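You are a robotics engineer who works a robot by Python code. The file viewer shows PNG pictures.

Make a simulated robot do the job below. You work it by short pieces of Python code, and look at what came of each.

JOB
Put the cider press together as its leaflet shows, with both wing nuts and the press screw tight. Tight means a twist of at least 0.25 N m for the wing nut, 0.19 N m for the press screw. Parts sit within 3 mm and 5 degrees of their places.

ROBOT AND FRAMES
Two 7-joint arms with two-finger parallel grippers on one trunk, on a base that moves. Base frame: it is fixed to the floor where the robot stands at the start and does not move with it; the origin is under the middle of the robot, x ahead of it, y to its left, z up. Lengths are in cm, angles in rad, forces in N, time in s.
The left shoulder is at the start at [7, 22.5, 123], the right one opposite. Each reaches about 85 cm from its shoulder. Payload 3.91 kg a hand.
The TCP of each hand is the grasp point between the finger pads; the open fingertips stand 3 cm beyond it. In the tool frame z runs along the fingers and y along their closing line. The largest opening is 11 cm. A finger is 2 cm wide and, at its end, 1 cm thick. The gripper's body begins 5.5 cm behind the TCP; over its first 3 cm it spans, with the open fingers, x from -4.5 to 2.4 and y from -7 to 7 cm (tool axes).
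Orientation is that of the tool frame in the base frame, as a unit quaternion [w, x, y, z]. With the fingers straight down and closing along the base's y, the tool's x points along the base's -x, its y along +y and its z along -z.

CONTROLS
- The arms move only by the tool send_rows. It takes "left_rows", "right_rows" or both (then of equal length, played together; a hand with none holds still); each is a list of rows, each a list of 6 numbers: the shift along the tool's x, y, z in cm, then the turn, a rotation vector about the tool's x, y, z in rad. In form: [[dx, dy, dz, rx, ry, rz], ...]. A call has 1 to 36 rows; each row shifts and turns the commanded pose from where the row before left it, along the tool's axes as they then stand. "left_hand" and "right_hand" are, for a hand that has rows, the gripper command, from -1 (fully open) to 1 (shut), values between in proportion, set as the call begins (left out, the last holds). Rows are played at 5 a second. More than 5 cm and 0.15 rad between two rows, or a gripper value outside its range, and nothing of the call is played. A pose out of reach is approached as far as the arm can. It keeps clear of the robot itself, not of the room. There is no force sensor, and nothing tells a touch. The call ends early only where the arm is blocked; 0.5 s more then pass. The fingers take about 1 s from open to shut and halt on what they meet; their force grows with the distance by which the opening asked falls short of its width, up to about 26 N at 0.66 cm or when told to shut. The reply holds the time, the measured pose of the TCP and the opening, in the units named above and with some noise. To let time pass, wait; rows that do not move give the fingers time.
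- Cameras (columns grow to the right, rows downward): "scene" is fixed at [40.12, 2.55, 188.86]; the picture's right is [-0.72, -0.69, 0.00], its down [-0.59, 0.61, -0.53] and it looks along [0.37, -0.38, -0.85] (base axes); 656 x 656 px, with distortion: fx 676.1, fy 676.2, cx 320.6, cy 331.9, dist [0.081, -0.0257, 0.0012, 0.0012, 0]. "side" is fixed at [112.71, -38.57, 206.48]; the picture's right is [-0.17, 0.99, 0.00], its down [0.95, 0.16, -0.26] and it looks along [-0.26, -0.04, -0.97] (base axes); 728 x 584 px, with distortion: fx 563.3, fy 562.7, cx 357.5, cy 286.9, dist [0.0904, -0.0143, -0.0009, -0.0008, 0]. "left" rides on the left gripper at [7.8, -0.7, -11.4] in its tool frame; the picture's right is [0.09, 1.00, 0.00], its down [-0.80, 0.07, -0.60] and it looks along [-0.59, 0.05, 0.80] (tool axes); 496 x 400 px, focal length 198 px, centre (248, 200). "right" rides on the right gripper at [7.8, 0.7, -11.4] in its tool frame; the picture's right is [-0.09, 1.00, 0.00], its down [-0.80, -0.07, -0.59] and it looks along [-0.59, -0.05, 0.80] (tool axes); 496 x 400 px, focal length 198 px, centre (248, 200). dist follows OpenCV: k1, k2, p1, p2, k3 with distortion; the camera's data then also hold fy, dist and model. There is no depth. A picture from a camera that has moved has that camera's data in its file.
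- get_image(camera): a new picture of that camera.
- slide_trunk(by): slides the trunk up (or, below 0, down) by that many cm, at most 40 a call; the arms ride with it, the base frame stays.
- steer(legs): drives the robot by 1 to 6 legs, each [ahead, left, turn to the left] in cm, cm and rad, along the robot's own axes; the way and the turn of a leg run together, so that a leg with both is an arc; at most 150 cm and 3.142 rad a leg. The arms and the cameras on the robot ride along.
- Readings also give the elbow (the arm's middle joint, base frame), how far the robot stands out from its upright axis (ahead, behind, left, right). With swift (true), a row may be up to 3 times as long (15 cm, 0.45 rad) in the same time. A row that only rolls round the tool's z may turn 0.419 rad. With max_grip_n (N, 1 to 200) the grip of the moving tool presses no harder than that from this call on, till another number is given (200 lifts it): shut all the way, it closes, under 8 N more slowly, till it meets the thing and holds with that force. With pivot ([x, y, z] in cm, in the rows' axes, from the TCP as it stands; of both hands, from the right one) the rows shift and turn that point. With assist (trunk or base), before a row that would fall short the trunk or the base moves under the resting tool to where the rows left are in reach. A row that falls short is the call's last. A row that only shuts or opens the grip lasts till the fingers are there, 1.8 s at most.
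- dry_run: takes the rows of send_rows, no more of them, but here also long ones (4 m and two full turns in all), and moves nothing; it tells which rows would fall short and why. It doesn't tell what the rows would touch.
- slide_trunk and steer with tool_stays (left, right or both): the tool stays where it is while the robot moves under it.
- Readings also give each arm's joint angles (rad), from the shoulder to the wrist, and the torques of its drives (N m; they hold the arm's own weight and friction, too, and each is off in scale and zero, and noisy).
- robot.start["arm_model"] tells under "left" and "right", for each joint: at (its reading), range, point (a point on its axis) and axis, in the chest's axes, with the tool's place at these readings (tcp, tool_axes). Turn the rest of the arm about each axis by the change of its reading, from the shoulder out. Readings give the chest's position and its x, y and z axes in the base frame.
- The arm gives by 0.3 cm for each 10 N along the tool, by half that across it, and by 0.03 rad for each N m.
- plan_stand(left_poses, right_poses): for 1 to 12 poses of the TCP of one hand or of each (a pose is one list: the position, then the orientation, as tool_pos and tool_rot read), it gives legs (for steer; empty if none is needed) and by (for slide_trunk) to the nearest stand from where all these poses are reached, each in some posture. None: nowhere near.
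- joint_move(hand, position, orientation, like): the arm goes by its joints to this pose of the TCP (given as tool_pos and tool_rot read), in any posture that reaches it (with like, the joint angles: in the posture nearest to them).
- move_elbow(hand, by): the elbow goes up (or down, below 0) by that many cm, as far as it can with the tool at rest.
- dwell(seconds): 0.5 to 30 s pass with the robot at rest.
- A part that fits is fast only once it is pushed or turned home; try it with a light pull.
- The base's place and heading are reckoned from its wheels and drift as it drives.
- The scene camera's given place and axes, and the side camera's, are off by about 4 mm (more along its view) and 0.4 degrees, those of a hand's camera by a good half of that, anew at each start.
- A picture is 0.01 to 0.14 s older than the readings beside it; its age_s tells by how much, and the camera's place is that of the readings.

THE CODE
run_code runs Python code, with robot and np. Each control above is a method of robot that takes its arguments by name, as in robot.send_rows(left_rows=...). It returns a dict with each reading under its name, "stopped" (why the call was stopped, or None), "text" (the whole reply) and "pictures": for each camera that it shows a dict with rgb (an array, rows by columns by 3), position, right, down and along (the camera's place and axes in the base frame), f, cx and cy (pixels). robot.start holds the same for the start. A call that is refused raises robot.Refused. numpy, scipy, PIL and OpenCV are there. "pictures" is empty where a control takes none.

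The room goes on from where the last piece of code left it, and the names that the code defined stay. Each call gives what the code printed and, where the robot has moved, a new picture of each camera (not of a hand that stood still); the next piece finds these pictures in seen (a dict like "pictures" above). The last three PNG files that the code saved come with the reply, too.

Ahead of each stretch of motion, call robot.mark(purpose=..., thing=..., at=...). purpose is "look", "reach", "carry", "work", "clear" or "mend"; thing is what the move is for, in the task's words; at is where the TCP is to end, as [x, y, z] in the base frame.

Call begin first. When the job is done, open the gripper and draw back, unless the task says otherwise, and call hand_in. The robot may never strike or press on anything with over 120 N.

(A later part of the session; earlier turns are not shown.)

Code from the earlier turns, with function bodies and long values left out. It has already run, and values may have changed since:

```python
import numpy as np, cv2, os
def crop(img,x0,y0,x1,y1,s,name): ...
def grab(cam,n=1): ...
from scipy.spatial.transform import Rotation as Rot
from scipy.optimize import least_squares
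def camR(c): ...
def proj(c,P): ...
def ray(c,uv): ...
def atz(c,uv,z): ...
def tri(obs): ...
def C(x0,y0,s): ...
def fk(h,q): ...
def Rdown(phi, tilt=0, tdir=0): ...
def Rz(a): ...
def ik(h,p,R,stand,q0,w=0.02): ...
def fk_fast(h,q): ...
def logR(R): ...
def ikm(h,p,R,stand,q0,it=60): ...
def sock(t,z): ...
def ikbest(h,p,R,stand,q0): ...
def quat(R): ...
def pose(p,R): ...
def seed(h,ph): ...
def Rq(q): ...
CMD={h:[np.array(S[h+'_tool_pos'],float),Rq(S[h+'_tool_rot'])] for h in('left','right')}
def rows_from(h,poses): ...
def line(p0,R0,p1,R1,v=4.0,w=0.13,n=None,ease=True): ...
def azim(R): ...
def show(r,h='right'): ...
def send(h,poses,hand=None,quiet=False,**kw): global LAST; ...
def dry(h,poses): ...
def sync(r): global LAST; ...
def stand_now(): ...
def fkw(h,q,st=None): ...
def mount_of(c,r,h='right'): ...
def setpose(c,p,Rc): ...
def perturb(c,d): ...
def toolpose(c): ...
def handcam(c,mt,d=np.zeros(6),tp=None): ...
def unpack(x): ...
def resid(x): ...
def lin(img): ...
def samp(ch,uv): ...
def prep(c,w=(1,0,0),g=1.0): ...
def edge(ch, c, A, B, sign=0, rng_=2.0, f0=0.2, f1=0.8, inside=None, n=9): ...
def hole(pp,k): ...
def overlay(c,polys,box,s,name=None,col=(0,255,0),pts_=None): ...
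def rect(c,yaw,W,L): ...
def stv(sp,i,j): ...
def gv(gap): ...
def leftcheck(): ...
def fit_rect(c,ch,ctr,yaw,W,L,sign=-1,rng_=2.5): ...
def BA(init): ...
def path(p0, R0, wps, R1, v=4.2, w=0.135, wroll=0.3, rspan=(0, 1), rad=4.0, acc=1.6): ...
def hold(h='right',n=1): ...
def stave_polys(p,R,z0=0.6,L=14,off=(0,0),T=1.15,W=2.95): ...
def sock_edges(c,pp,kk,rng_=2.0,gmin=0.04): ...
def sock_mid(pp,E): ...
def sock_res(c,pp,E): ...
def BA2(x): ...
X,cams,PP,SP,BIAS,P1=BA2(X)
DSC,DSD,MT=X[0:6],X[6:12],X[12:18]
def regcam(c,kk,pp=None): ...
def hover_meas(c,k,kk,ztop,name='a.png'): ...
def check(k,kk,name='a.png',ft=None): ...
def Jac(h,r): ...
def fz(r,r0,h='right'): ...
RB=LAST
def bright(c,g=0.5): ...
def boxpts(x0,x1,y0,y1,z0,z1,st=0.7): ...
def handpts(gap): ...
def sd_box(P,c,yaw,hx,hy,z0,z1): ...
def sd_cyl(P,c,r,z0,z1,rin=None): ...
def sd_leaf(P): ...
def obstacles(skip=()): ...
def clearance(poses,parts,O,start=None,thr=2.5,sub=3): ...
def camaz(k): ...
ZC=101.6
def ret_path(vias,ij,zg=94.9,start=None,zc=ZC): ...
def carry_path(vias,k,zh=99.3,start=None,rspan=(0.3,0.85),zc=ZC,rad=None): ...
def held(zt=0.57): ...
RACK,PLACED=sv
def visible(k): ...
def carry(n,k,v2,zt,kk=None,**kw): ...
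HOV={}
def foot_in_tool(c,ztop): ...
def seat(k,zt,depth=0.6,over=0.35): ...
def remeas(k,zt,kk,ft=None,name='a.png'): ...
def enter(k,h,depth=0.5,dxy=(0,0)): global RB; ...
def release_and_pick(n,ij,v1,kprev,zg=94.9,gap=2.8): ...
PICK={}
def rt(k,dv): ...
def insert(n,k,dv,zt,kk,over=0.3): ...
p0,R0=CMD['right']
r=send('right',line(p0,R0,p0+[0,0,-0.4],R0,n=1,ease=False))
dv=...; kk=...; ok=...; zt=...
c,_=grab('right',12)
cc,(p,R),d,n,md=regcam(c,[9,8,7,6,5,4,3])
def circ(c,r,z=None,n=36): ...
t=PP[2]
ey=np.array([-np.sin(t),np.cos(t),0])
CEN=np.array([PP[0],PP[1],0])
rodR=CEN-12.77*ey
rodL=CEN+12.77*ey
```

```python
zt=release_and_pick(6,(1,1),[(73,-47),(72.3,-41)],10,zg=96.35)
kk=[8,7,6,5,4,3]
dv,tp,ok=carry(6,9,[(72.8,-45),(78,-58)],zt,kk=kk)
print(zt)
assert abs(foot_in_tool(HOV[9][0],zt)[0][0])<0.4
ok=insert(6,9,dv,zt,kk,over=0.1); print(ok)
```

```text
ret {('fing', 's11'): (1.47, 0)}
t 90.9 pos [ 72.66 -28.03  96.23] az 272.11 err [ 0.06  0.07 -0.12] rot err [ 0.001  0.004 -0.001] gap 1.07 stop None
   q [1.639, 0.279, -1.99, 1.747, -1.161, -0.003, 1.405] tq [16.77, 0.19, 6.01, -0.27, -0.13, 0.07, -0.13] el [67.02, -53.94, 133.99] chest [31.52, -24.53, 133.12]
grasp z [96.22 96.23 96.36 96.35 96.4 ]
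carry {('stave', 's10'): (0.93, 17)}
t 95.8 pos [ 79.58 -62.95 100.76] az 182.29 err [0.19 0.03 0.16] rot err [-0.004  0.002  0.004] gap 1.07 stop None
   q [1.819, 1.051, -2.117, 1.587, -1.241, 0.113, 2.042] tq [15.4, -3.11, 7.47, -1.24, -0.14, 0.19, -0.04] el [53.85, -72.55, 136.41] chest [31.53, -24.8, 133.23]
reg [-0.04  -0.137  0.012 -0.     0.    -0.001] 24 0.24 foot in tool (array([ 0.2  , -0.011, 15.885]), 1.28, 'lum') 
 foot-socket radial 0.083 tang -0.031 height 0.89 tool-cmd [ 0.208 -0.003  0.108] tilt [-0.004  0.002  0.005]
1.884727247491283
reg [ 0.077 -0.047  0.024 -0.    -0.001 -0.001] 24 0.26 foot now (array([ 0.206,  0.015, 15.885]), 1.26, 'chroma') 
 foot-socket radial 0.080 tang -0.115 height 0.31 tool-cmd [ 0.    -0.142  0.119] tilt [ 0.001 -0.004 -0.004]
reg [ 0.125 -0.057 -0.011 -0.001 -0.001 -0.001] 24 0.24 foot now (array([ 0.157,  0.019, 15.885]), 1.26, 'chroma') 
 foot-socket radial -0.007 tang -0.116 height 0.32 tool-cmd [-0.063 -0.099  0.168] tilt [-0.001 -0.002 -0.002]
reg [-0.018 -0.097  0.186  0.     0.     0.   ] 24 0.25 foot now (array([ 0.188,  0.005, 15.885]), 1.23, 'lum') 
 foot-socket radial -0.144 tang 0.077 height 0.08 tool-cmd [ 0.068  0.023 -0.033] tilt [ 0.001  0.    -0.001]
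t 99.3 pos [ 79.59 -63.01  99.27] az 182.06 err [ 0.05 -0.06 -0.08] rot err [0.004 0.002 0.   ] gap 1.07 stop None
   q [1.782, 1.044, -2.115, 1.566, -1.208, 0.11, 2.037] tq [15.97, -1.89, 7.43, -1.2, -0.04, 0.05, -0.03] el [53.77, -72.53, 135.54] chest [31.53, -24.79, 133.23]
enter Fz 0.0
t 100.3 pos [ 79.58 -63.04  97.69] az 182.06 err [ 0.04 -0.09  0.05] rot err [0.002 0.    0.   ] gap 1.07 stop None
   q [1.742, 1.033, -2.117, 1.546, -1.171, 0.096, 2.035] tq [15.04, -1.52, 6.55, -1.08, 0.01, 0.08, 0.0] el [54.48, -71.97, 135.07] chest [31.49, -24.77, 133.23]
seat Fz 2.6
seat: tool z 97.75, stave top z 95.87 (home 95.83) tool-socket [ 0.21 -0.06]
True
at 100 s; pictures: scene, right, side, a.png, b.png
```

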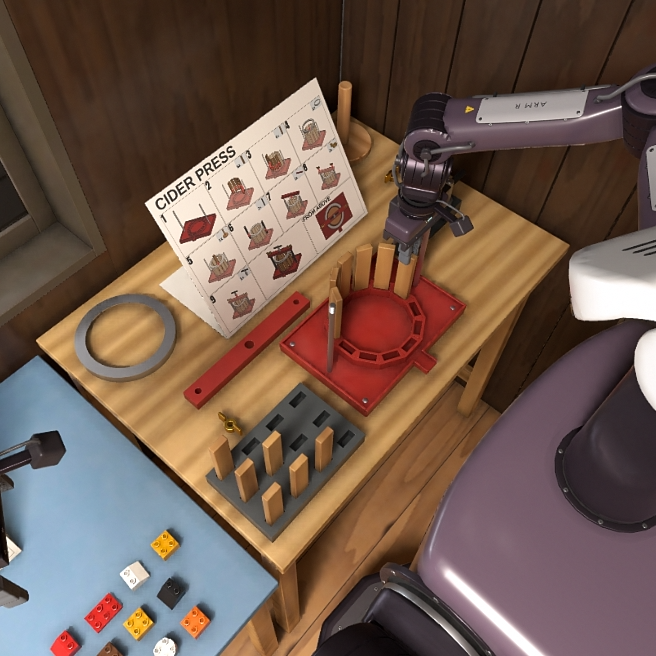

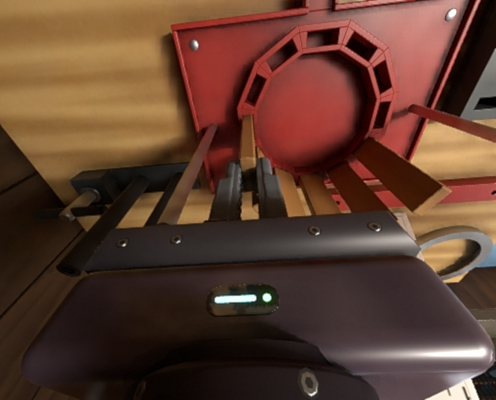

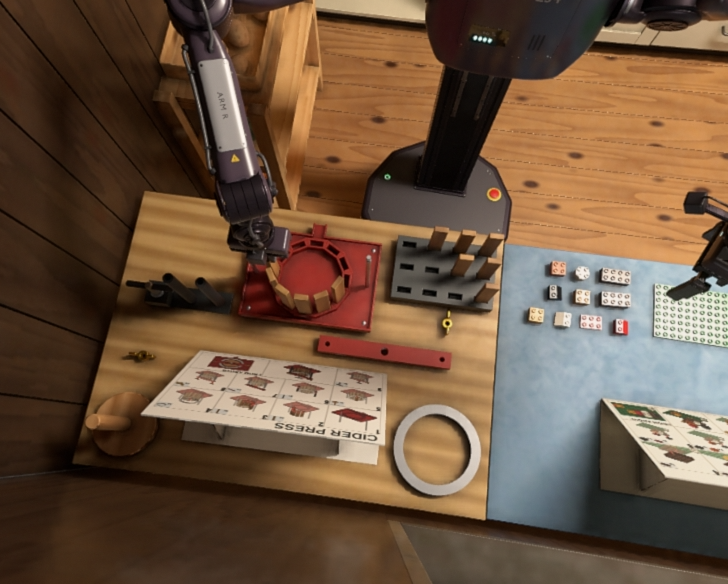

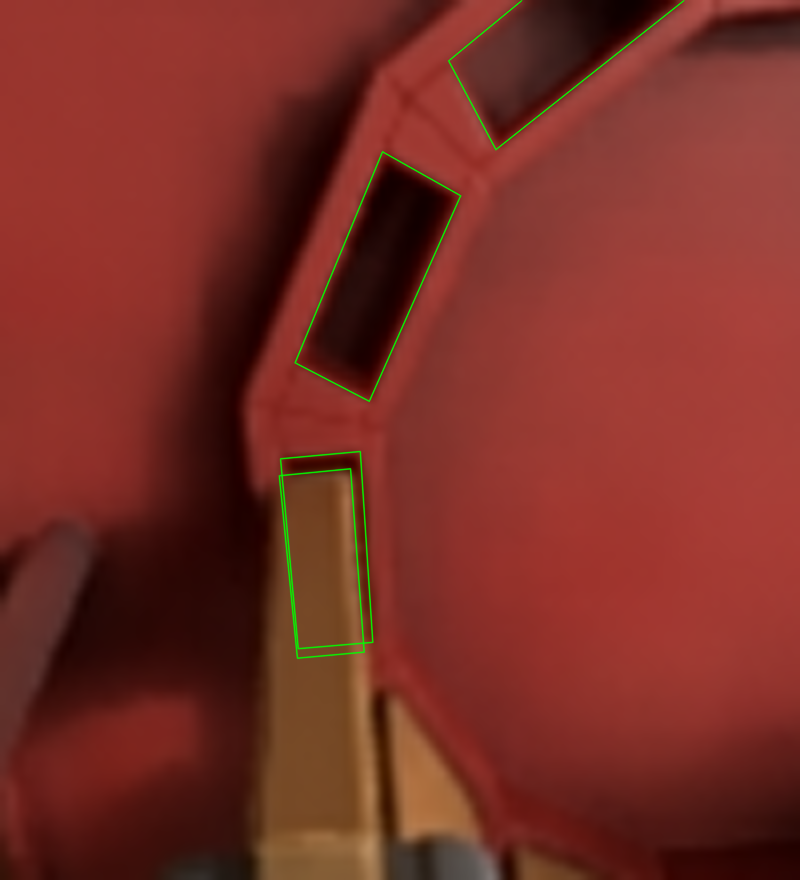

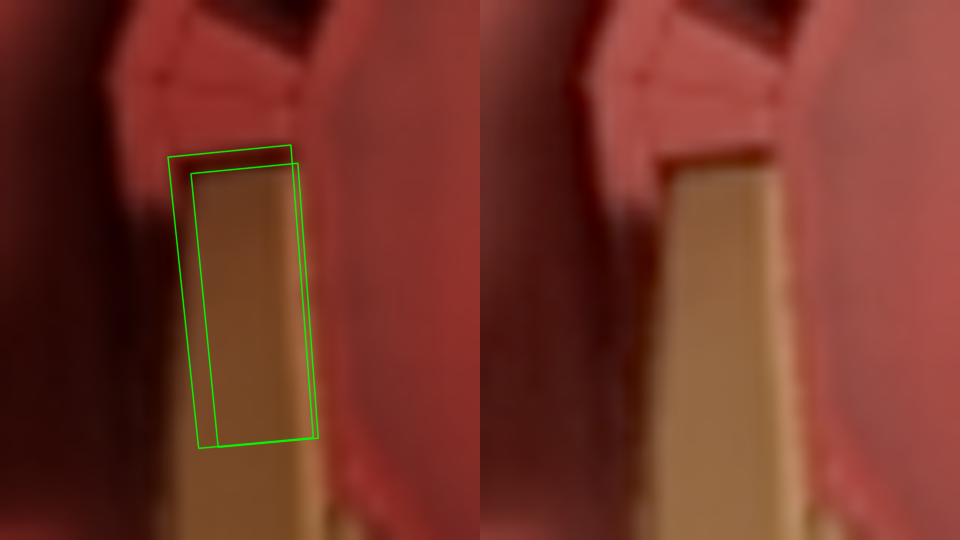

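```python
def insert(n,k,dv,zt,kk,over=0.3):
    o=foot_in_tool(HOV[k][0],zt); assert o is not None; ft=o[0]
    assert np.abs(rt(k,dv)).max()<0.6 and abs(ft[0])<0.45
    for it in range(2):
        p0,R0=CMD['right']; g=0.7 if it==0 else 0.6; d=np.array([-g*dv[0],-g*dv[1],-(dv[2]-0.3) if it==0 else -0.03])
        send('right',line(p0,R0,p0+d,R0,n=2,ease=False),quiet=True)
        dv=remeas(k,zt,kk,ft,'b.png')
        if np.abs(rt(k,dv)).max()<0.16: break
    F=enter(k,dv[2],dxy=-0.7*dv[:2])
    if F>3.5: print('NOT IN'); return False
    robot.mark(purpose='work',thing='stave %d'%n,at=[float(v) for v in CMD['right'][0][:2]]+[95.83+zt])
    F,ztop=seat(k,zt,depth=0.5,over=over)
    return abs(ztop-95.87)<0.25
zt=release_and_pick(7,(0,1),[(70,-42)],9,zg=96.35,gap=2.6)
kk=[4,5,6,7,8]
dv,tp,ok=carry(7,3,[(67.8,-46.5)],zt,kk=kk,rspan=(0.22,0.8))
ok=insert(7,3,dv,zt,kk,over=0.1); print(ok)
```

```text
ret {('body', 'rodR'): (0.8, 0), ('fing', 'rodR'): (1.33, 0), ('fing', 's10'): (1.34, 0)}
t 107.2 pos [ 67.17 -28.42  96.3 ] az 272.11 err [ 0.06 -0.11 -0.05] rot err [-0.003 -0.    -0.001] gap 1.07 stop None
   q [1.682, 0.281, -2.047, 1.946, -1.119, -0.061, 1.578] tq [15.8, -0.31, 6.85, -0.24, -0.02, 0.22, -0.07] el [67.12, -53.95, 135.78] chest [31.47, -24.48, 133.11]
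grasp z [96.28 96.3  96.44 96.35 96.4 ]
carry {('stave', 's2'): (0.93, 16), ('fing', 'rodL'): (1.94, 15)}
t 111.9 pos [ 78.81 -46.93 100.61] az 182.18 err [-0.01  0.06 -0.03] rot err [ 0.    -0.002  0.002] gap 1.07 stop None
   q [1.738, 0.775, -1.995, 1.747, -1.244, 0.063, 2.48] tq [17.31, -1.56, 7.68, -1.2, -0.08, 0.32, -0.03] el [60.15, -67.01, 136.0] chest [31.67, -24.55, 133.05]
reg [-0.06  -0.012  0.011 -0.     0.001  0.   ] 20 0.16 foot in tool (array([-0.055,  0.009, 15.927]), 1.19, 'lum') 
 foot-socket radial 0.096 tang -0.188 height 0.83 tool-cmd [0.061 0.062 0.048] tilt [ 0.002 -0.004  0.004]
reg [-0.048 -0.07   0.058 -0.001  0.001 -0.   ] 20 0.28 foot now (array([-0.104,  0.003, 15.927]), 1.26, 'lum') 
 foot-socket radial 0.014 tang -0.007 height 0.22 tool-cmd [ 0.042  0.069 -0.031] tilt [ 0.    -0.003  0.004]
t 113.9 pos [ 78.82 -46.98  99.33] az 182.29 err [ 0.14  0.1  -0.07] rot err [0.002 0.002 0.004] gap 1.07 stop None
   q [1.745, 0.766, -2.037, 1.744, -1.208, 0.066, 2.48] tq [16.95, -0.33, 7.07, -1.31, 0.08, 0.0, -0.15] el [60.42, -67.11, 136.12] chest [31.54, -24.56, 132.92]
enter Fz 0.5
t 114.9 pos [ 78.82 -46.99  97.76] az 182.18 err [0.14 0.09 0.07] rot err [0.002 0.002 0.002] gap 1.07 stop None
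   q [1.71, 0.757, -2.046, 1.721, -1.18, 0.045, 2.47] tq [16.5, -0.99, 6.69, -1.94, 0.22, -0.06, -0.09] el [60.38, -66.88, 135.26] chest [31.5, -24.56, 132.92]
seat Fz 1.6
seat: tool z 97.85, stave top z 95.92 (home 95.83) tool-socket [-0.02 -0.05]
True
at 115 s; pictures: scene, right, side, a.png, b.png
```

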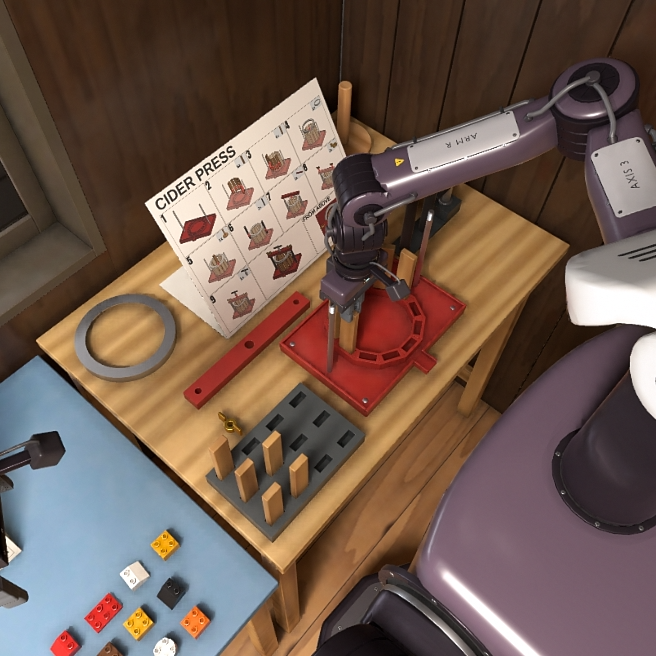

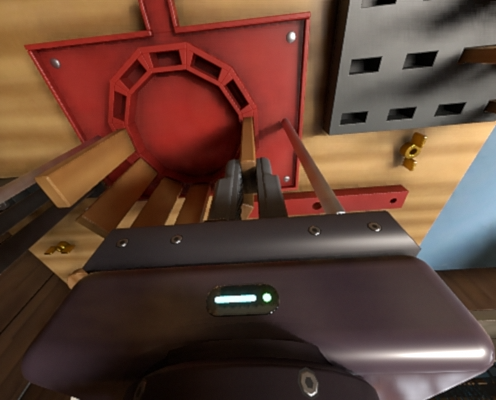

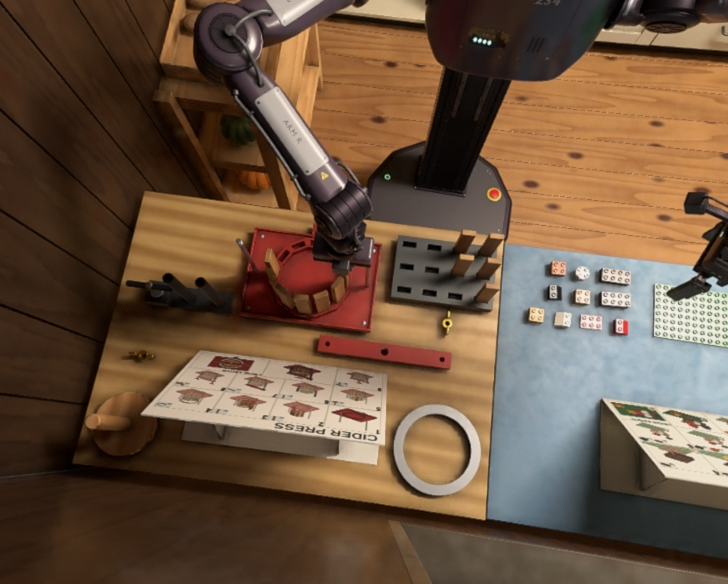

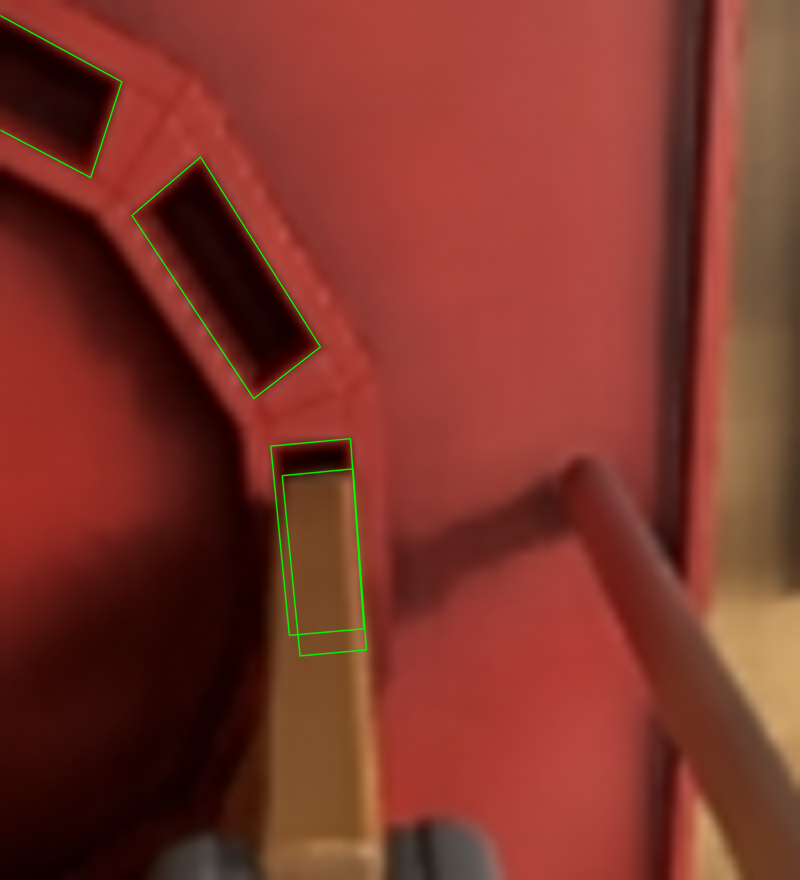

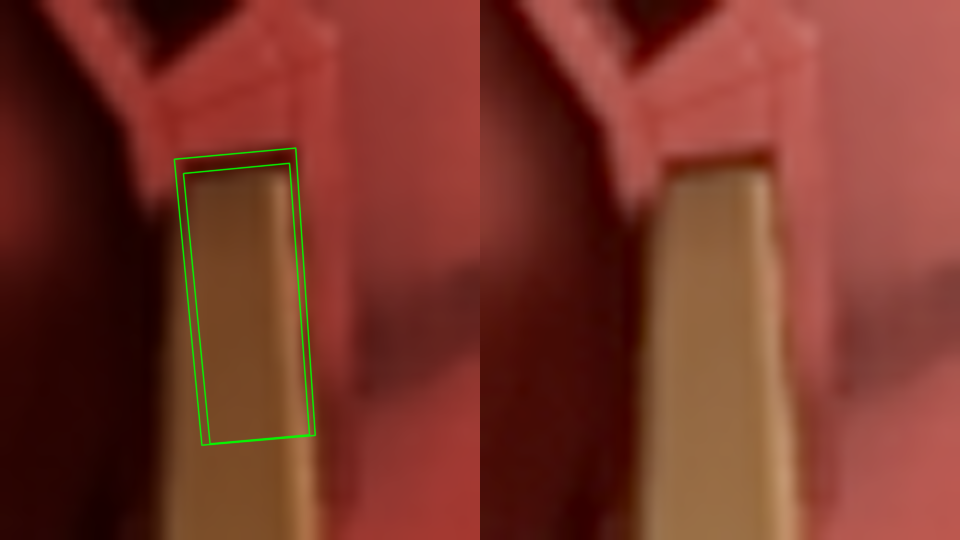

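```python
def W(u,v,z): return np.array([PP[0],PP[1],z])+Rz(PP[2])@np.array([u,v,0])
def Wi(p): return Rz(-PP[2])@(np.array(p)-[PP[0],PP[1],0])
for k in['scrFR','scrNR','scrNL','scrFL']: print(k,Wi(P1[k]))
def tray_segs(T):
    hx,hy,z=T; S_=[]
    for v0 in(-14,-10,-6,2,6,10): S_.append((W(-hx,v0,z),W(-hx,v0+4,z))); 
    for v0 in(-14,-10,6,10): S_.append((W(hx,v0,z),W(hx,v0+4,z)))
    for u0 in(-10,-6,2,6):
        S_.append((W(u0,hy,z),W(u0+4,hy,z))); S_.append((W(u0,-hy,z),W(u0+4,-hy,z)))
    return S_
def occluded(c,P,O,tp):
    # ray test against staves, rods and the hand
    ts=np.linspace(0.03,0.97,80)[:,None]; Q=c['position']*(1-ts)+P*ts
    if min(f(Q).min() for f in O.values())<0.45: return True
    q=(Q-tp[0])@tp[1]
    if ((np.abs(q[:,0])<2.0)&(np.abs(q[:,1])<1.1)&(q[:,2]>0)&(q[:,2]<16.2)).any(): return True
    if ((np.abs(q[:,0])<1.5)&(np.abs(q[:,1])<3.0)&(q[:,2]>-6)&(q[:,2]<3.5)).any(): return True
    return proj(c,P)[0,1]>205
def tray_edges(c,T,O,tp,rng_=2.5):
    ch=prep(c,(1,-1.55,0.55)); E=[]
    for i,(A,B) in enumerate(tray_segs(T)):
        if any(occluded(c,A*(1-s)+B*s,O,tp) for s in(0.15,0.5,0.85)): continue
        if ((A+B)/2-c['position'])@c['along']<5: continue
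        e=edge(ch,c,A,B,-1,rng_,0.15,0.85,W(0,0,T[2]))
        if e and e['g']>0.025: E.append((i,*e['uv'],*e['n']))
    return np.array(E).reshape(-1,5)
def tray_res(c,T,E):
    if not len(E): return np.zeros(0)
    M=np.array([(a+b)/2 for a,b in tray_segs(T)])[E[:,0].astype(int)]; return ((proj(c,M)-E[:,1:3])*E[:,3:5]).sum(1)
def screw_obs(c,P,O,tp):
    if (P-c['position'])@c['along']<5 or occluded(c,P,O,tp): return None
    uv=proj(c,P)[0]; rad=c['f']*0.45/((P-c['position'])@c['along']); R_=int(rad*1.5+3)
    for it in range(2):
        x,y=int(uv[0]),int(uv[1])
        if x-R_<0 or y-R_<0 or x+R_>=496: return None
        im=c['rgb'][y-R_:y+R_+1,x-R_:x+R_+1].astype(float); red=(im[...,0]-im[...,1])/(im[...,0]+im[...,1]+20)
        bg=np.median(np.r_[red[0],red[-1],red[:,0],red[:,-1]]); w=np.clip((bg*0.75-red)/(bg*0.35),0,1)
        yy,xx=np.mgrid[y-R_:y+R_+1,x-R_:x+R_+1]+0.5; w*=np.hypot(xx-uv[0],yy-uv[1])<R_
        if w.sum()<4: return None
        uv=np.array([(w*xx).sum(),(w*yy).sum()])/w.sum()
    return uv
SCR=np.array([P1[k] for k in['scrFR','scrNR','scrNL','scrFL']])
order=[2,1,0,11,10,9,3]; KKS={1:[0,11,10,9,8,7,6,5],0:[11,10,9,8,7,6,5,4],11:[10,9,8,7,6,5,4,3],10:[9,8,7,6,5,4,3],9:[8,7,6,5,4,3],3:[4,5,6,7,8]}
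TR=np.array([10.5,15.0,82.6]); data=[]; sv=set(PLACED)
for k,kk in KKS.items():
    PLACED=set(order[:order.index(k)]); O=obstacles(['leaf']); cc,tp,d,n,md=regcam(HOV[k][0],kk); data.append((k,cc,tp,O))
PLACED=sv
for it in range(3):
    EE=[tray_edges(cc,TR,O,tp,6 if it==0 else 2) for k,cc,tp,O in data]
    s=least_squares(lambda T:np.concatenate([tray_res(dd[1],T,E) for dd,E in zip(data,EE)]),TR,loss='soft_l1',f_scale=0.3); TR=s.x; print(TR,len(s.fun),np.median(np.abs(s.fun)))
for dd,E in zip(data,EE): print(dd[0],E[:,0].astype(int),tray_res(dd[1],TR,E).round(1))
for i in range(4):
    ob=[(cc,screw_obs(cc,SCR[i],O,tp)) for k,cc,tp,O in data]; ob=[o for o in ob if o[1] is not None]
    s=least_squares(lambda P:np.r_[np.concatenate([proj(c,P)[0]-u for c,u in ob]),(P[2]-82.0)/0.1*0.3],SCR[i],loss='soft_l1',f_scale=0.3); SCR[i]=s.x; print(i,Wi(s.x),s.fun.round(1))
```

```text
scrFR [  8.678 -13.058  82.015]
scrNR [ -8.718 -13.059  82.016]
scrNL [-8.71  13.271 82.014]
scrFL [ 8.677 13.241 82.013]
[10.472 14.986 82.676] 51 0.14887381222976562
[10.473 14.987 82.675] 51 0.14677042671359525
[10.472 14.986 82.676] 51 0.15026982849368475
1 [ 0  1  2  3  4  8  9 11] [ 0.4  0.3  0.   0.1 -0.1 -0.3 -0.3  0.6]
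0 [ 1  2  3  4  5  7 10 12] [ 0.4  0.   0.2  0.1  0.2 -0.2 -0.5 -0.6]
11 [ 2  3  4  5  6  7 10 12 15 17] [-0.3 -0.   0.1  0.2  0.   0.3 -0.8 -0.8  0.3  0.2]
10 [ 3  4  5  6 10 12] [ 0.  -0.   0.1 -0.  -0.9 -0.9]
9 [ 0  1  2  3 10 11 12 13 14] [ 0.1  0.  -0.2 -0.2 -0.4  0.1 -0.4  0.1  0.4]
3 [ 0  1  2  3  4  5 10 11 12 13] [ 0.  -0.  -0.1 -0.1 -0.1 -0.2 -0.1  0.1 -0.1  0.2]
0 [  8.681 -13.138  82.   ] [-0.  -0.   0.1  0.   0. ]
1 [ -8.726 -13.136  81.961] [-0.   0.3 -0.3  0.  -0.   0.1 -0.1]
2 [-8.735 13.303 81.977] [ 0.3 -0.2  0.1 -0.1 -0.2  0.2  0.1  0.1  0.1 -0.1 -0.1]
Traceback (most recent call last):
  File "code49", line 55, in <module>
    s=least_squares(lambda P:np.r_[np.concatenate([proj(c,P)[0]-u for c,u in ob]),(P[2]-82.0)/0.1*0.3],SCR[i],loss='soft_l1',f_scale=0.3); SCR[i]=s.x; print(i,Wi(s.x),s.fun.round(1))
  File "code49", line 55, in <lambda>
    s=least_squares(lambda P:np.r_[np.concatenate([proj(c,P)[0]-u for c,u in ob]),(P[2]-82.0)/0.1*0.3],SCR[i],loss='soft_l1',f_scale=0.3); SCR[i]=s.x; print(i,Wi(s.x),s.fun.round(1))
                                   ~~~~~~~~~~~~~~^^^^^^^^^^^^^^^^^^^^^^^^^^^^^^^^
ValueError: need at least one array to concatenate
at 115 s; pictures: none, as the robot has not moved
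```

```python
def tray_segs(T):
    hx,hy,z,oy=T; S_=[]
    for v0 in(-14,-10,-6,2,6,10): S_.append((W(-hx,v0,z),W(-hx,v0+4,z))); 
    for v0 in(-14,-10,6,10): S_.append((W(hx,v0,z),W(hx,v0+4,z)))
    for u0 in(-10,-6,2,6):
        S_.append((W(u0,hy+oy,z),W(u0+4,hy+oy,z))); S_.append((W(u0,-hy+oy,z),W(u0+4,-hy+oy,z)))
    return S_
TR=np.r_[TR[:3],0.0]
s=least_squares(lambda T:np.concatenate([tray_res(dd[1],T,E) for dd,E in zip(data,EE)]),TR,loss='soft_l1',f_scale=0.3); TR=s.x; print(TR,np.median(np.abs(s.fun)))
SCR[3]=W(8.69,13.29,81.98)
def regcam(c,kk,O=None):
    O=obstacles(['leaf']) if O is None else O
    d=np.zeros(6); tp=toolpose(c)
    for it in range(2):
        cc=handcam(c,MT,d)
        E=sock_edges(cc,PP,kk,rng_=3.0 if it==0 else 1.3); ET=tray_edges(cc,TR,O,tp,3.0 if it==0 else 1.5)
        so=[(i,screw_obs(cc,SCR[i],O,tp)) for i in range(4)]; so=[o for o in so if o[1] is not None]
        def f(d):
            cc=handcam(c,MT,d,tp)
            return np.concatenate([(sock_res(cc,PP,E)+BIAS[2])/0.3 if len(E) else [],tray_res(cc,TR,ET)/0.3]+[(proj(cc,SCR[i])[0]-u)/0.2 for i,u in so]+[d/[.08,.08,.08,.002,.002,.002]])
        s=least_squares(f,d,loss='soft_l1',x_scale=[1,1,1,.03,.03,.03]); d=s.x
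    p,R=tp
    return handcam(c,MT,d),(p+d[:3],Rot.from_rotvec(d[3:]).as_matrix()@R),d,(len(E),len(ET),len(so)),np.median(np.abs(s.fun))
for k,cc,tp,O in data:
    c2,tp2,d,n,md=regcam(HOV[k][0],[],O); f=np.array([0,0,14.5]); print(k,n,(tp2[0]+tp2[1]@f-tp[0]-tp[1]@f).round(3))
zt=release_and_pick(8,(1,2),[(72.5,-46.5)],3,gap=2.6)
kk=[5,6,7,8]
dv,tp,ok=carry(8,4,[(72,-43)],zt,kk=kk,rspan=(0.35,0.88))
ok=insert(8,4,dv,zt,kk); print(ok)
```

```text
[10.476 15.014 82.66   0.049] 0.11753747000693802
1 (0, 8, 1) [-0.025 -0.004 -0.018]
0 (0, 7, 1) [-0.02  -0.062 -0.008]
11 (0, 10, 2) [-0.001 -0.008 -0.026]
10 (0, 6, 2) [-0.001  0.005 -0.025]
9 (0, 9, 2) [0.004 0.005 0.028]
3 (0, 10, 2) [0.006 0.025 0.032]
ret {('body', 'rodL'): (0.85, 0), ('fing', 'rodL'): (1.28, 1), ('fing', 's2'): (1.63, 0), ('fing', 'r02'): (1.9, 17)}
t 121.6 pos [ 72.55 -22.33  94.69] az 272.11 err [ 0.17 -0.02 -0.21] rot err [-0.004  0.007 -0.001] gap 1.12 stop None
   q [1.662, 0.056, -2.063, 1.607, -1.082, 0.075, 1.499] tq [17.08, -0.21, 6.59, -1.21, 0.03, 0.27, -0.08] el [67.87, -47.45, 134.69] chest [31.48, -24.53, 132.74]
grasp z [94.68 94.69 94.81 94.9  94.95]
carry {('stave', 's3'): (0.93, 12), ('fing', 's3'): (1.44, 13)}
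t 125.6 pos [ 74.73 -48.08  99.04] az 212.05 err [-0.13  0.13 -0.06] rot err [ 0.     0.006 -0.   ] gap 1.12 stop None
   q [1.78, 0.86, -2.093, 1.901, -1.187, 0.014, 2.007] tq [15.35, -1.89, 6.89, -0.95, 0.02, 0.17, -0.06] el [58.29, -69.31, 136.5] chest [31.59, -24.68, 133.08]
reg [ 0.095 -0.05   0.078 -0.    -0.001 -0.002] (16, 7, 1) 0.26 foot in tool (array([-0.053, -0.024, 14.38 ]), 1.38, 'lum') 
 foot-socket radial 0.074 tang 0.019 height 0.76 tool-cmd [-0.098  0.065 -0.025] tilt [-0.001  0.001  0.002]
reg [-0.014 -0.046 -0.003 -0.    -0.    -0.001] (16, 7, 1) 0.21 foot now (array([-0.07 ,  0.007, 14.38 ]), 1.33, 'lum') 
 foot-socket radial -0.048 tang -0.010 height 0.33 tool-cmd [-0.031  0.006  0.008] tilt [-0.001  0.002  0.002]
t 127.5 pos [ 74.91 -48.15  97.77] az 212.05 err [ 0.04  0.07 -0.04] rot err [ 0.     0.006 -0.   ] gap 1.12 stop None
   q [1.763, 0.846, -2.121, 1.88, -1.148, 0.002, 1.998] tq [15.67, -1.65, 6.96, -0.57, -0.13, 0.17, -0.03] el [58.44, -69.03, 136.2] chest [31.44, -24.79, 133.1]
enter Fz -0.4
t 128.2 pos [ 74.95 -48.09  96.14] az 212.16 err [0.08 0.13 0.24] rot err [-0.004  0.005  0.002] gap 1.12 stop None
   q [1.721, 0.829, -2.128, 1.852, -1.119, -0.021, 1.988] tq [13.95, -1.45, 6.06, -0.75, 0.24, 0.24, -0.13] el [58.94, -68.2, 135.2] chest [31.43, -24.78, 133.11]
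seat Fz 3.8
seat: tool z 96.15, stave top z 95.77 (home 95.83) tool-socket [-0.    0.07]
True
at 128 s; pictures: scene, right, side, a.png, b.png
```

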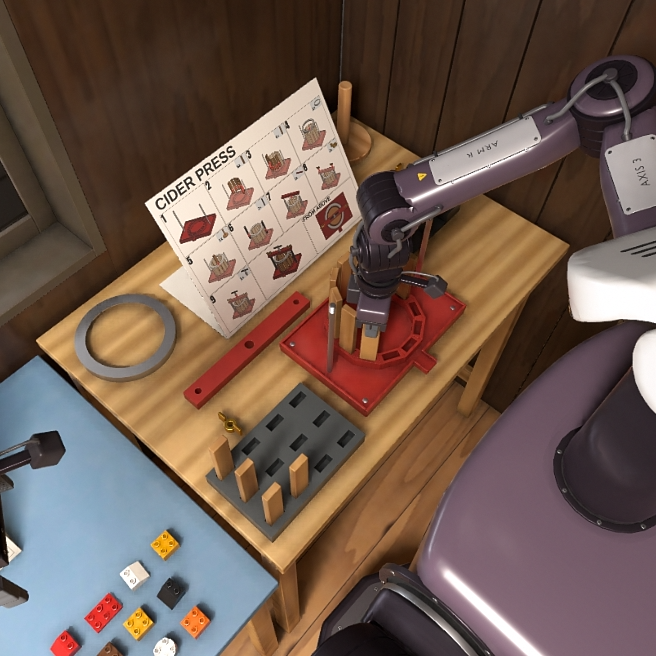

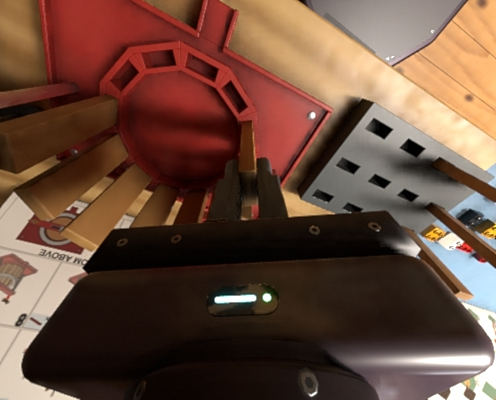

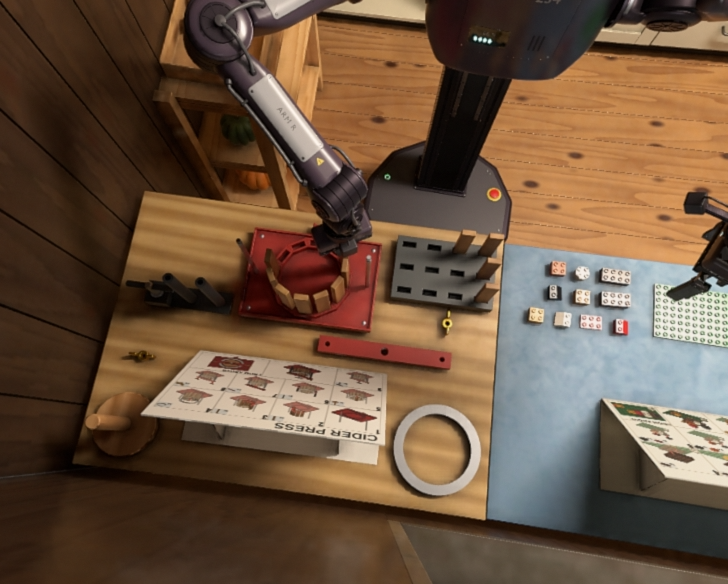

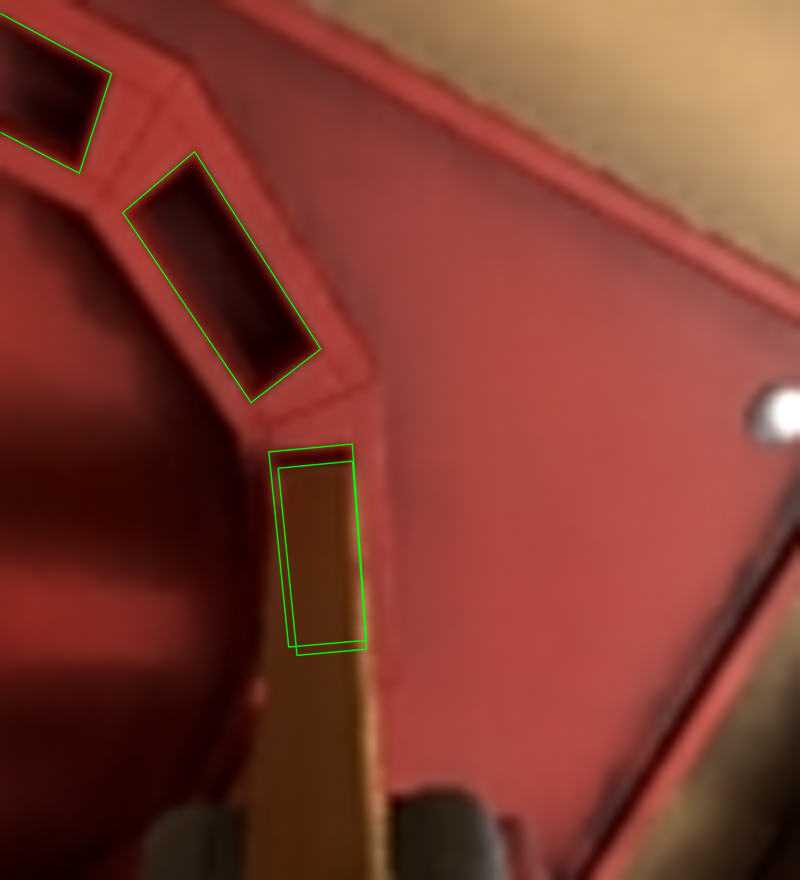

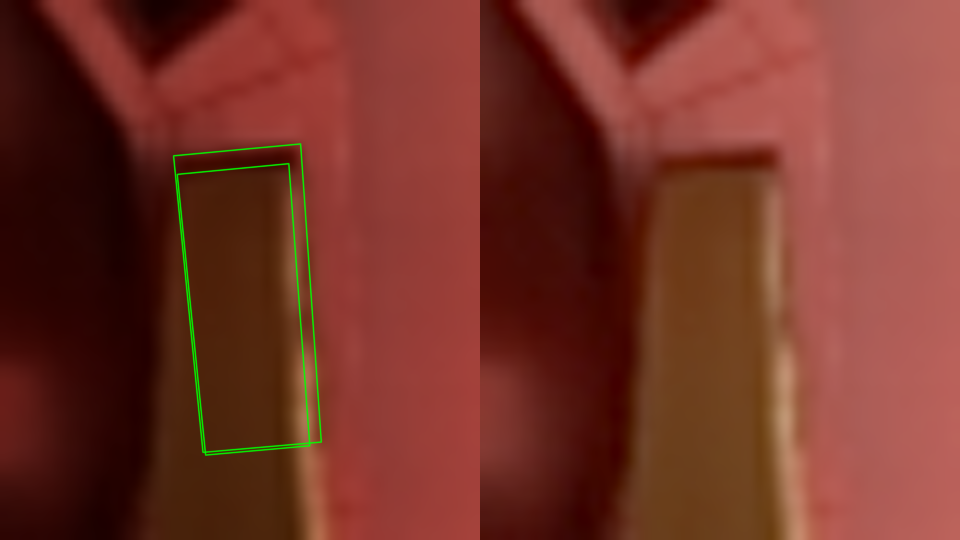

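```python
zt=release_and_pick(9,(2,3),[(72,-41)],4)
kk=[6,7,8]
dv,tp,ok=carry(9,5,[(77.5,-26),(69,-41),(68.8,-48.5)],zt,kk=kk,rspan=(0.4,0.85))
ok=insert(9,5,dv,zt,kk); print(ok)
if ok:
    zt=release_and_pick(10,(0,2),[],5)
    kk=[7,8]
    dv,tp,ok=carry(10,6,[(66.3,-53)],zt,kk=kk)
    ok=insert(10,6,dv,zt,kk); print(ok)
```

```text
ret {('fing', 's3'): (1.51, 1), ('body', 'rodL'): (1.64, 0), ('fing', 'r13'): (1.8, 14)}
t 134.0 pos [ 77.81 -16.67  94.96] az 272.11 err [ 0.16 -0.35  0.06] rot err [-0.002  0.004 -0.001] gap 1.12 stop None
   q [1.632, -0.171, -2.098, 1.225, -1.079, 0.23, 1.393] tq [18.23, -0.24, 5.81, -2.72, -0.1, 0.27, -0.08] el [67.24, -40.71, 134.19] chest [31.62, -24.28, 133.25]
grasp z [94.93 94.96 94.88 94.9  94.95]
carry {('stave', 's4'): (0.93, 12), ('fing', 's4'): (1.46, 13)}
t 137.9 pos [ 72.06 -51.16  99.21] az 242.10 err [ 0.02  0.08 -0.  ] rot err [-0.     0.004  0.001] gap 1.13 stop None
   q [1.894, 0.967, -2.229, 2.002, -1.145, 0.007, 1.45] tq [13.69, -2.79, 6.58, -0.63, -0.07, 0.22, -0.07] el [55.14, -71.3, 137.83] chest [31.43, -24.55, 133.1]
reg [-0.001 -0.057  0.034 -0.001 -0.    -0.001] (11, 4, 0) 0.33 foot in tool (array([-0.307, -0.015, 14.498]), 1.3, 'chroma') 
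 foot-socket radial -0.029 tang -0.423 height 0.73 tool-cmd [ 0.1    0.079 -0.046] tilt [0.001 0.002 0.002]
reg [ 0.021 -0.    -0.023  0.    -0.    -0.001] (12, 4, 0) 0.27 foot now (array([-0.366, -0.021, 14.498]), 1.31, 'chroma') 
 foot-socket radial -0.016 tang -0.027 height 0.28 tool-cmd [ 0.065 -0.008 -0.068] tilt [0.001 0.003 0.002]
t 139.8 pos [ 71.81 -51.4   97.87] az 242.16 err [-0.05  0.1  -0.13] rot err [-0.005  0.004  0.002] gap 1.13 stop None
   q [1.82, 0.991, -2.171, 1.993, -1.162, -0.033, 1.429] tq [14.99, -1.66, 6.66, -0.04, 0.25, 0.36, -0.08] el [55.14, -71.7, 136.03] chest [31.48, -24.61, 132.68]
enter Fz -2.4
t 140.8 pos [ 71.83 -51.42  96.25] az 242.01 err [-0.03  0.08  0.16] rot err [-0.004 -0.    -0.001] gap 1.13 stop None
   q [1.777, 0.983, -2.18, 1.967, -1.122, -0.063, 1.412] tq [10.75, -2.48, 5.23, -0.11, 0.23, 0.29, -0.03] el [55.47, -71.56, 134.88] chest [31.36, -24.58, 132.7]
seat Fz 6.9
seat: tool z 96.20, stave top z 95.70 (home 95.83) tool-socket [-0.17 -0.17]
True
ret {('fing', 's4'): (1.79, 0)}
t 146.2 pos [ 66.9  -22.24  94.72] az 272.11 err [ 0.01  0.28 -0.18] rot err [-0.001  0.001 -0.001] gap 1.15 stop None
   q [1.606, 0.087, -2.002, 1.778, -1.143, -0.056, 1.623] tq [16.36, -0.51, 6.94, -0.11, -0.07, 0.29, -0.02] el [67.79, -48.38, 133.01] chest [31.61, -24.44, 132.9]
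grasp z [94.75 94.72 94.69 94.9  94.95]
carry {('stave', 's5'): (0.93, 11), ('fing', 's5'): (1.44, 12)}
t 149.9 pos [ 71.09 -55.11  99.14] az 272.11 err [-0.02  0.16  0.05] rot err [-0.001  0.001  0.001] gap 1.13 stop None
   q [1.878, 1.121, -2.201, 2.011, -1.194, -0.03, 0.794] tq [12.82, -3.28, 6.81, -0.2, -0.04, 0.25, -0.09] el [51.48, -73.78, 136.46] chest [31.46, -24.46, 133.06]
reg [ 0.008 -0.037 -0.031 -0.    -0.    -0.   ] (7, 2, 0) 0.46 foot in tool (array([ 0.151, -0.076, 14.376]), 1.23, 'chroma') 
 foot-socket radial -0.065 tang -0.059 height 0.89 tool-cmd [-0.021  0.154  0.111] tilt [ 0.004 -0.     0.004]
reg [-0.08  -0.069 -0.046 -0.     0.001 -0.   ] (6, 2, 0) 0.57 foot now (array([ 0.192, -0.033, 14.376]), 1.13, 'chroma') 
 foot-socket radial -0.016 tang -0.032 height 0.23 tool-cmd [-0.021  0.206  0.037] tilt [0.001 0.    0.004]
t 151.8 pos [ 71.17 -55.22  97.66] az 272.27 err [ 0.11  0.12 -0.12] rot err [0.007 0.002 0.004] gap 1.13 stop None
   q [1.819, 1.124, -2.178, 1.99, -1.171, -0.052, 0.773] tq [12.48, -2.51, 6.63, -0.92, -0.37, -0.03, -0.04] el [51.78, -73.82, 135.8] chest [31.53, -24.61, 132.81]
enter Fz 2.5
t 152.8 pos [ 71.05 -55.23  96.09] az 272.27 err [-0.01  0.11  0.22] rot err [ 0.004 -0.004  0.004] gap 1.13 stop None
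   q [1.773, 1.112, -2.187, 1.963, -1.127, -0.079, 0.757] tq [10.44, -1.88, 4.5, -0.91, -0.48, -0.18, -0.07] el [51.99, -73.6, 134.85] chest [31.36, -24.55, 132.87]
seat Fz 9.7
seat: tool z 96.11, stave top z 95.73 (home 95.83) tool-socket [-0.14  0.11]
True
at 153 s; pictures: scene, right, side, a.png, b.png
```

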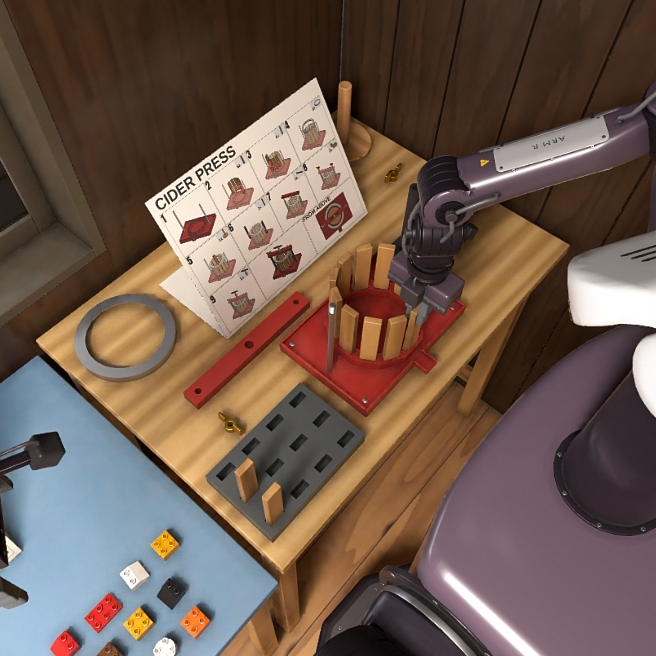

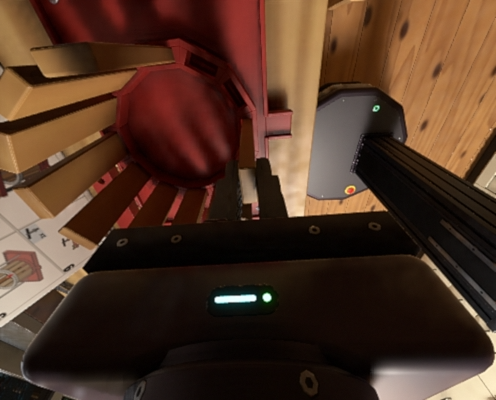

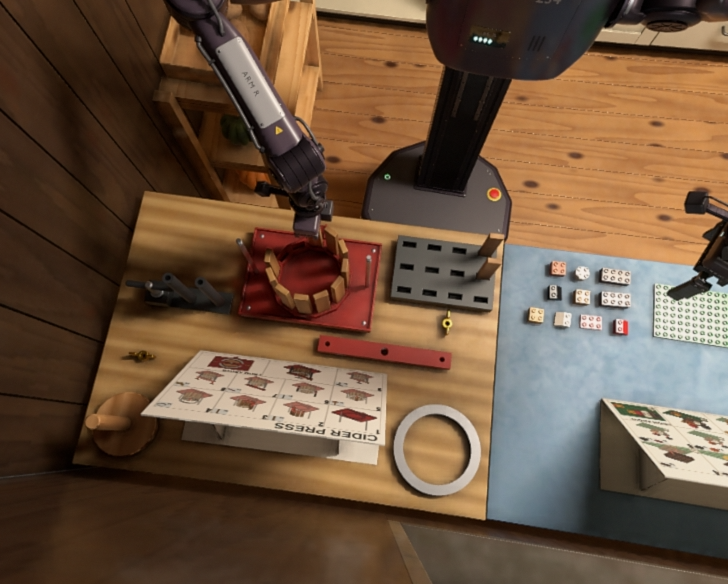

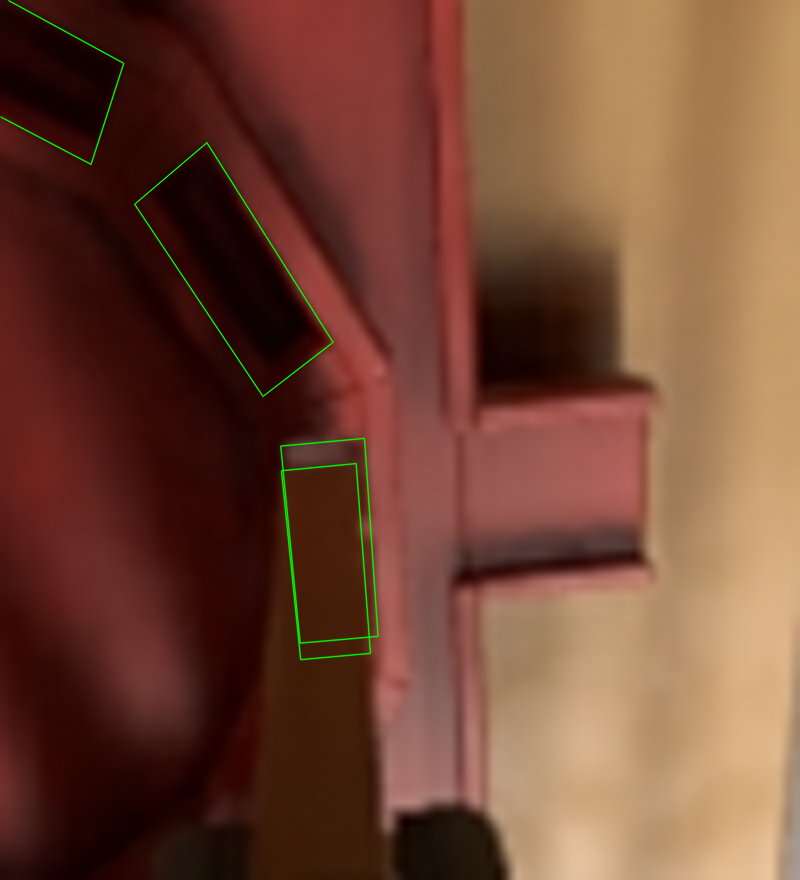

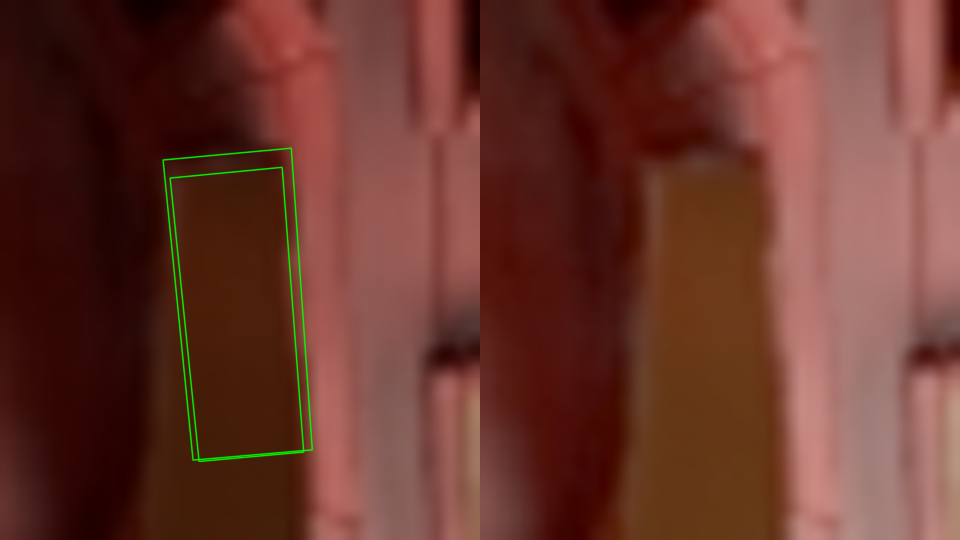

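```python
zt=release_and_pick(11,(1,3),[],6)
kk=[8]
dv,tp,ok=carry(11,7,[(72.5,-25),(66.3,-45),(66,-57),(69.3,-61.3)],zt,kk=kk,rspan=(0.5,0.9))
cc,tp,d,n,md=regcam(HOV[7][0],kk)
overlay(bright(cc,0.7),[hole(PP,8)[1],hole(PP,7)[1]]+[list(s) for s in tray_segs(TR)],(130,0,400,200),5,'b.png',pts_=SCR);
```

```text
ret {('fing', 's5'): (1.55, 1), ('fing', 'r03'): (1.8, 13)}
t 158.4 pos [ 72.28 -16.36  94.88] az 272.11 err [ 0.12  0.17 -0.02] rot err [-0.003  0.003 -0.001] gap 1.13 stop None
   q [1.62, -0.113, -2.014, 1.44, -1.131, 0.105, 1.517] tq [17.41, 0.3, 6.8, -1.68, -0.05, 0.3, -0.06] el [67.5, -42.58, 133.73] chest [31.51, -24.38, 132.77]
grasp z [94.85 94.88 94.94 94.9  94.95]
carry {('stave', 's6'): (0.93, 14), ('fing', 's6'): (1.46, 15)}
t 162.7 pos [ 72.18 -59.37  99.14] az 301.95 err [-0.14 -0.14 -0.05] rot err [ 0.002 -0.001 -0.002] gap 1.13 stop None
   q [1.887, 1.19, -2.211, 1.92, -1.203, -0.01, 0.124] tq [12.19, -3.51, 7.08, -0.65, 0.03, 0.33, -0.12] el [49.56, -74.6, 135.92] chest [31.45, -24.71, 133.2]
reg [-0.056  0.114  0.011  0.     0.001 -0.001] (3, 4, 1) 0.44 foot in tool (array([ 0.076,  0.022, 14.477]), 1.16, 'lum') 
 foot-socket radial 0.255 tang -0.014 height 0.89 tool-cmd [-0.224 -0.101  0.115] tilt [ 0.004  0.002 -0.003]
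at 163 s; pictures: scene, right, side, a.png, b.png
```

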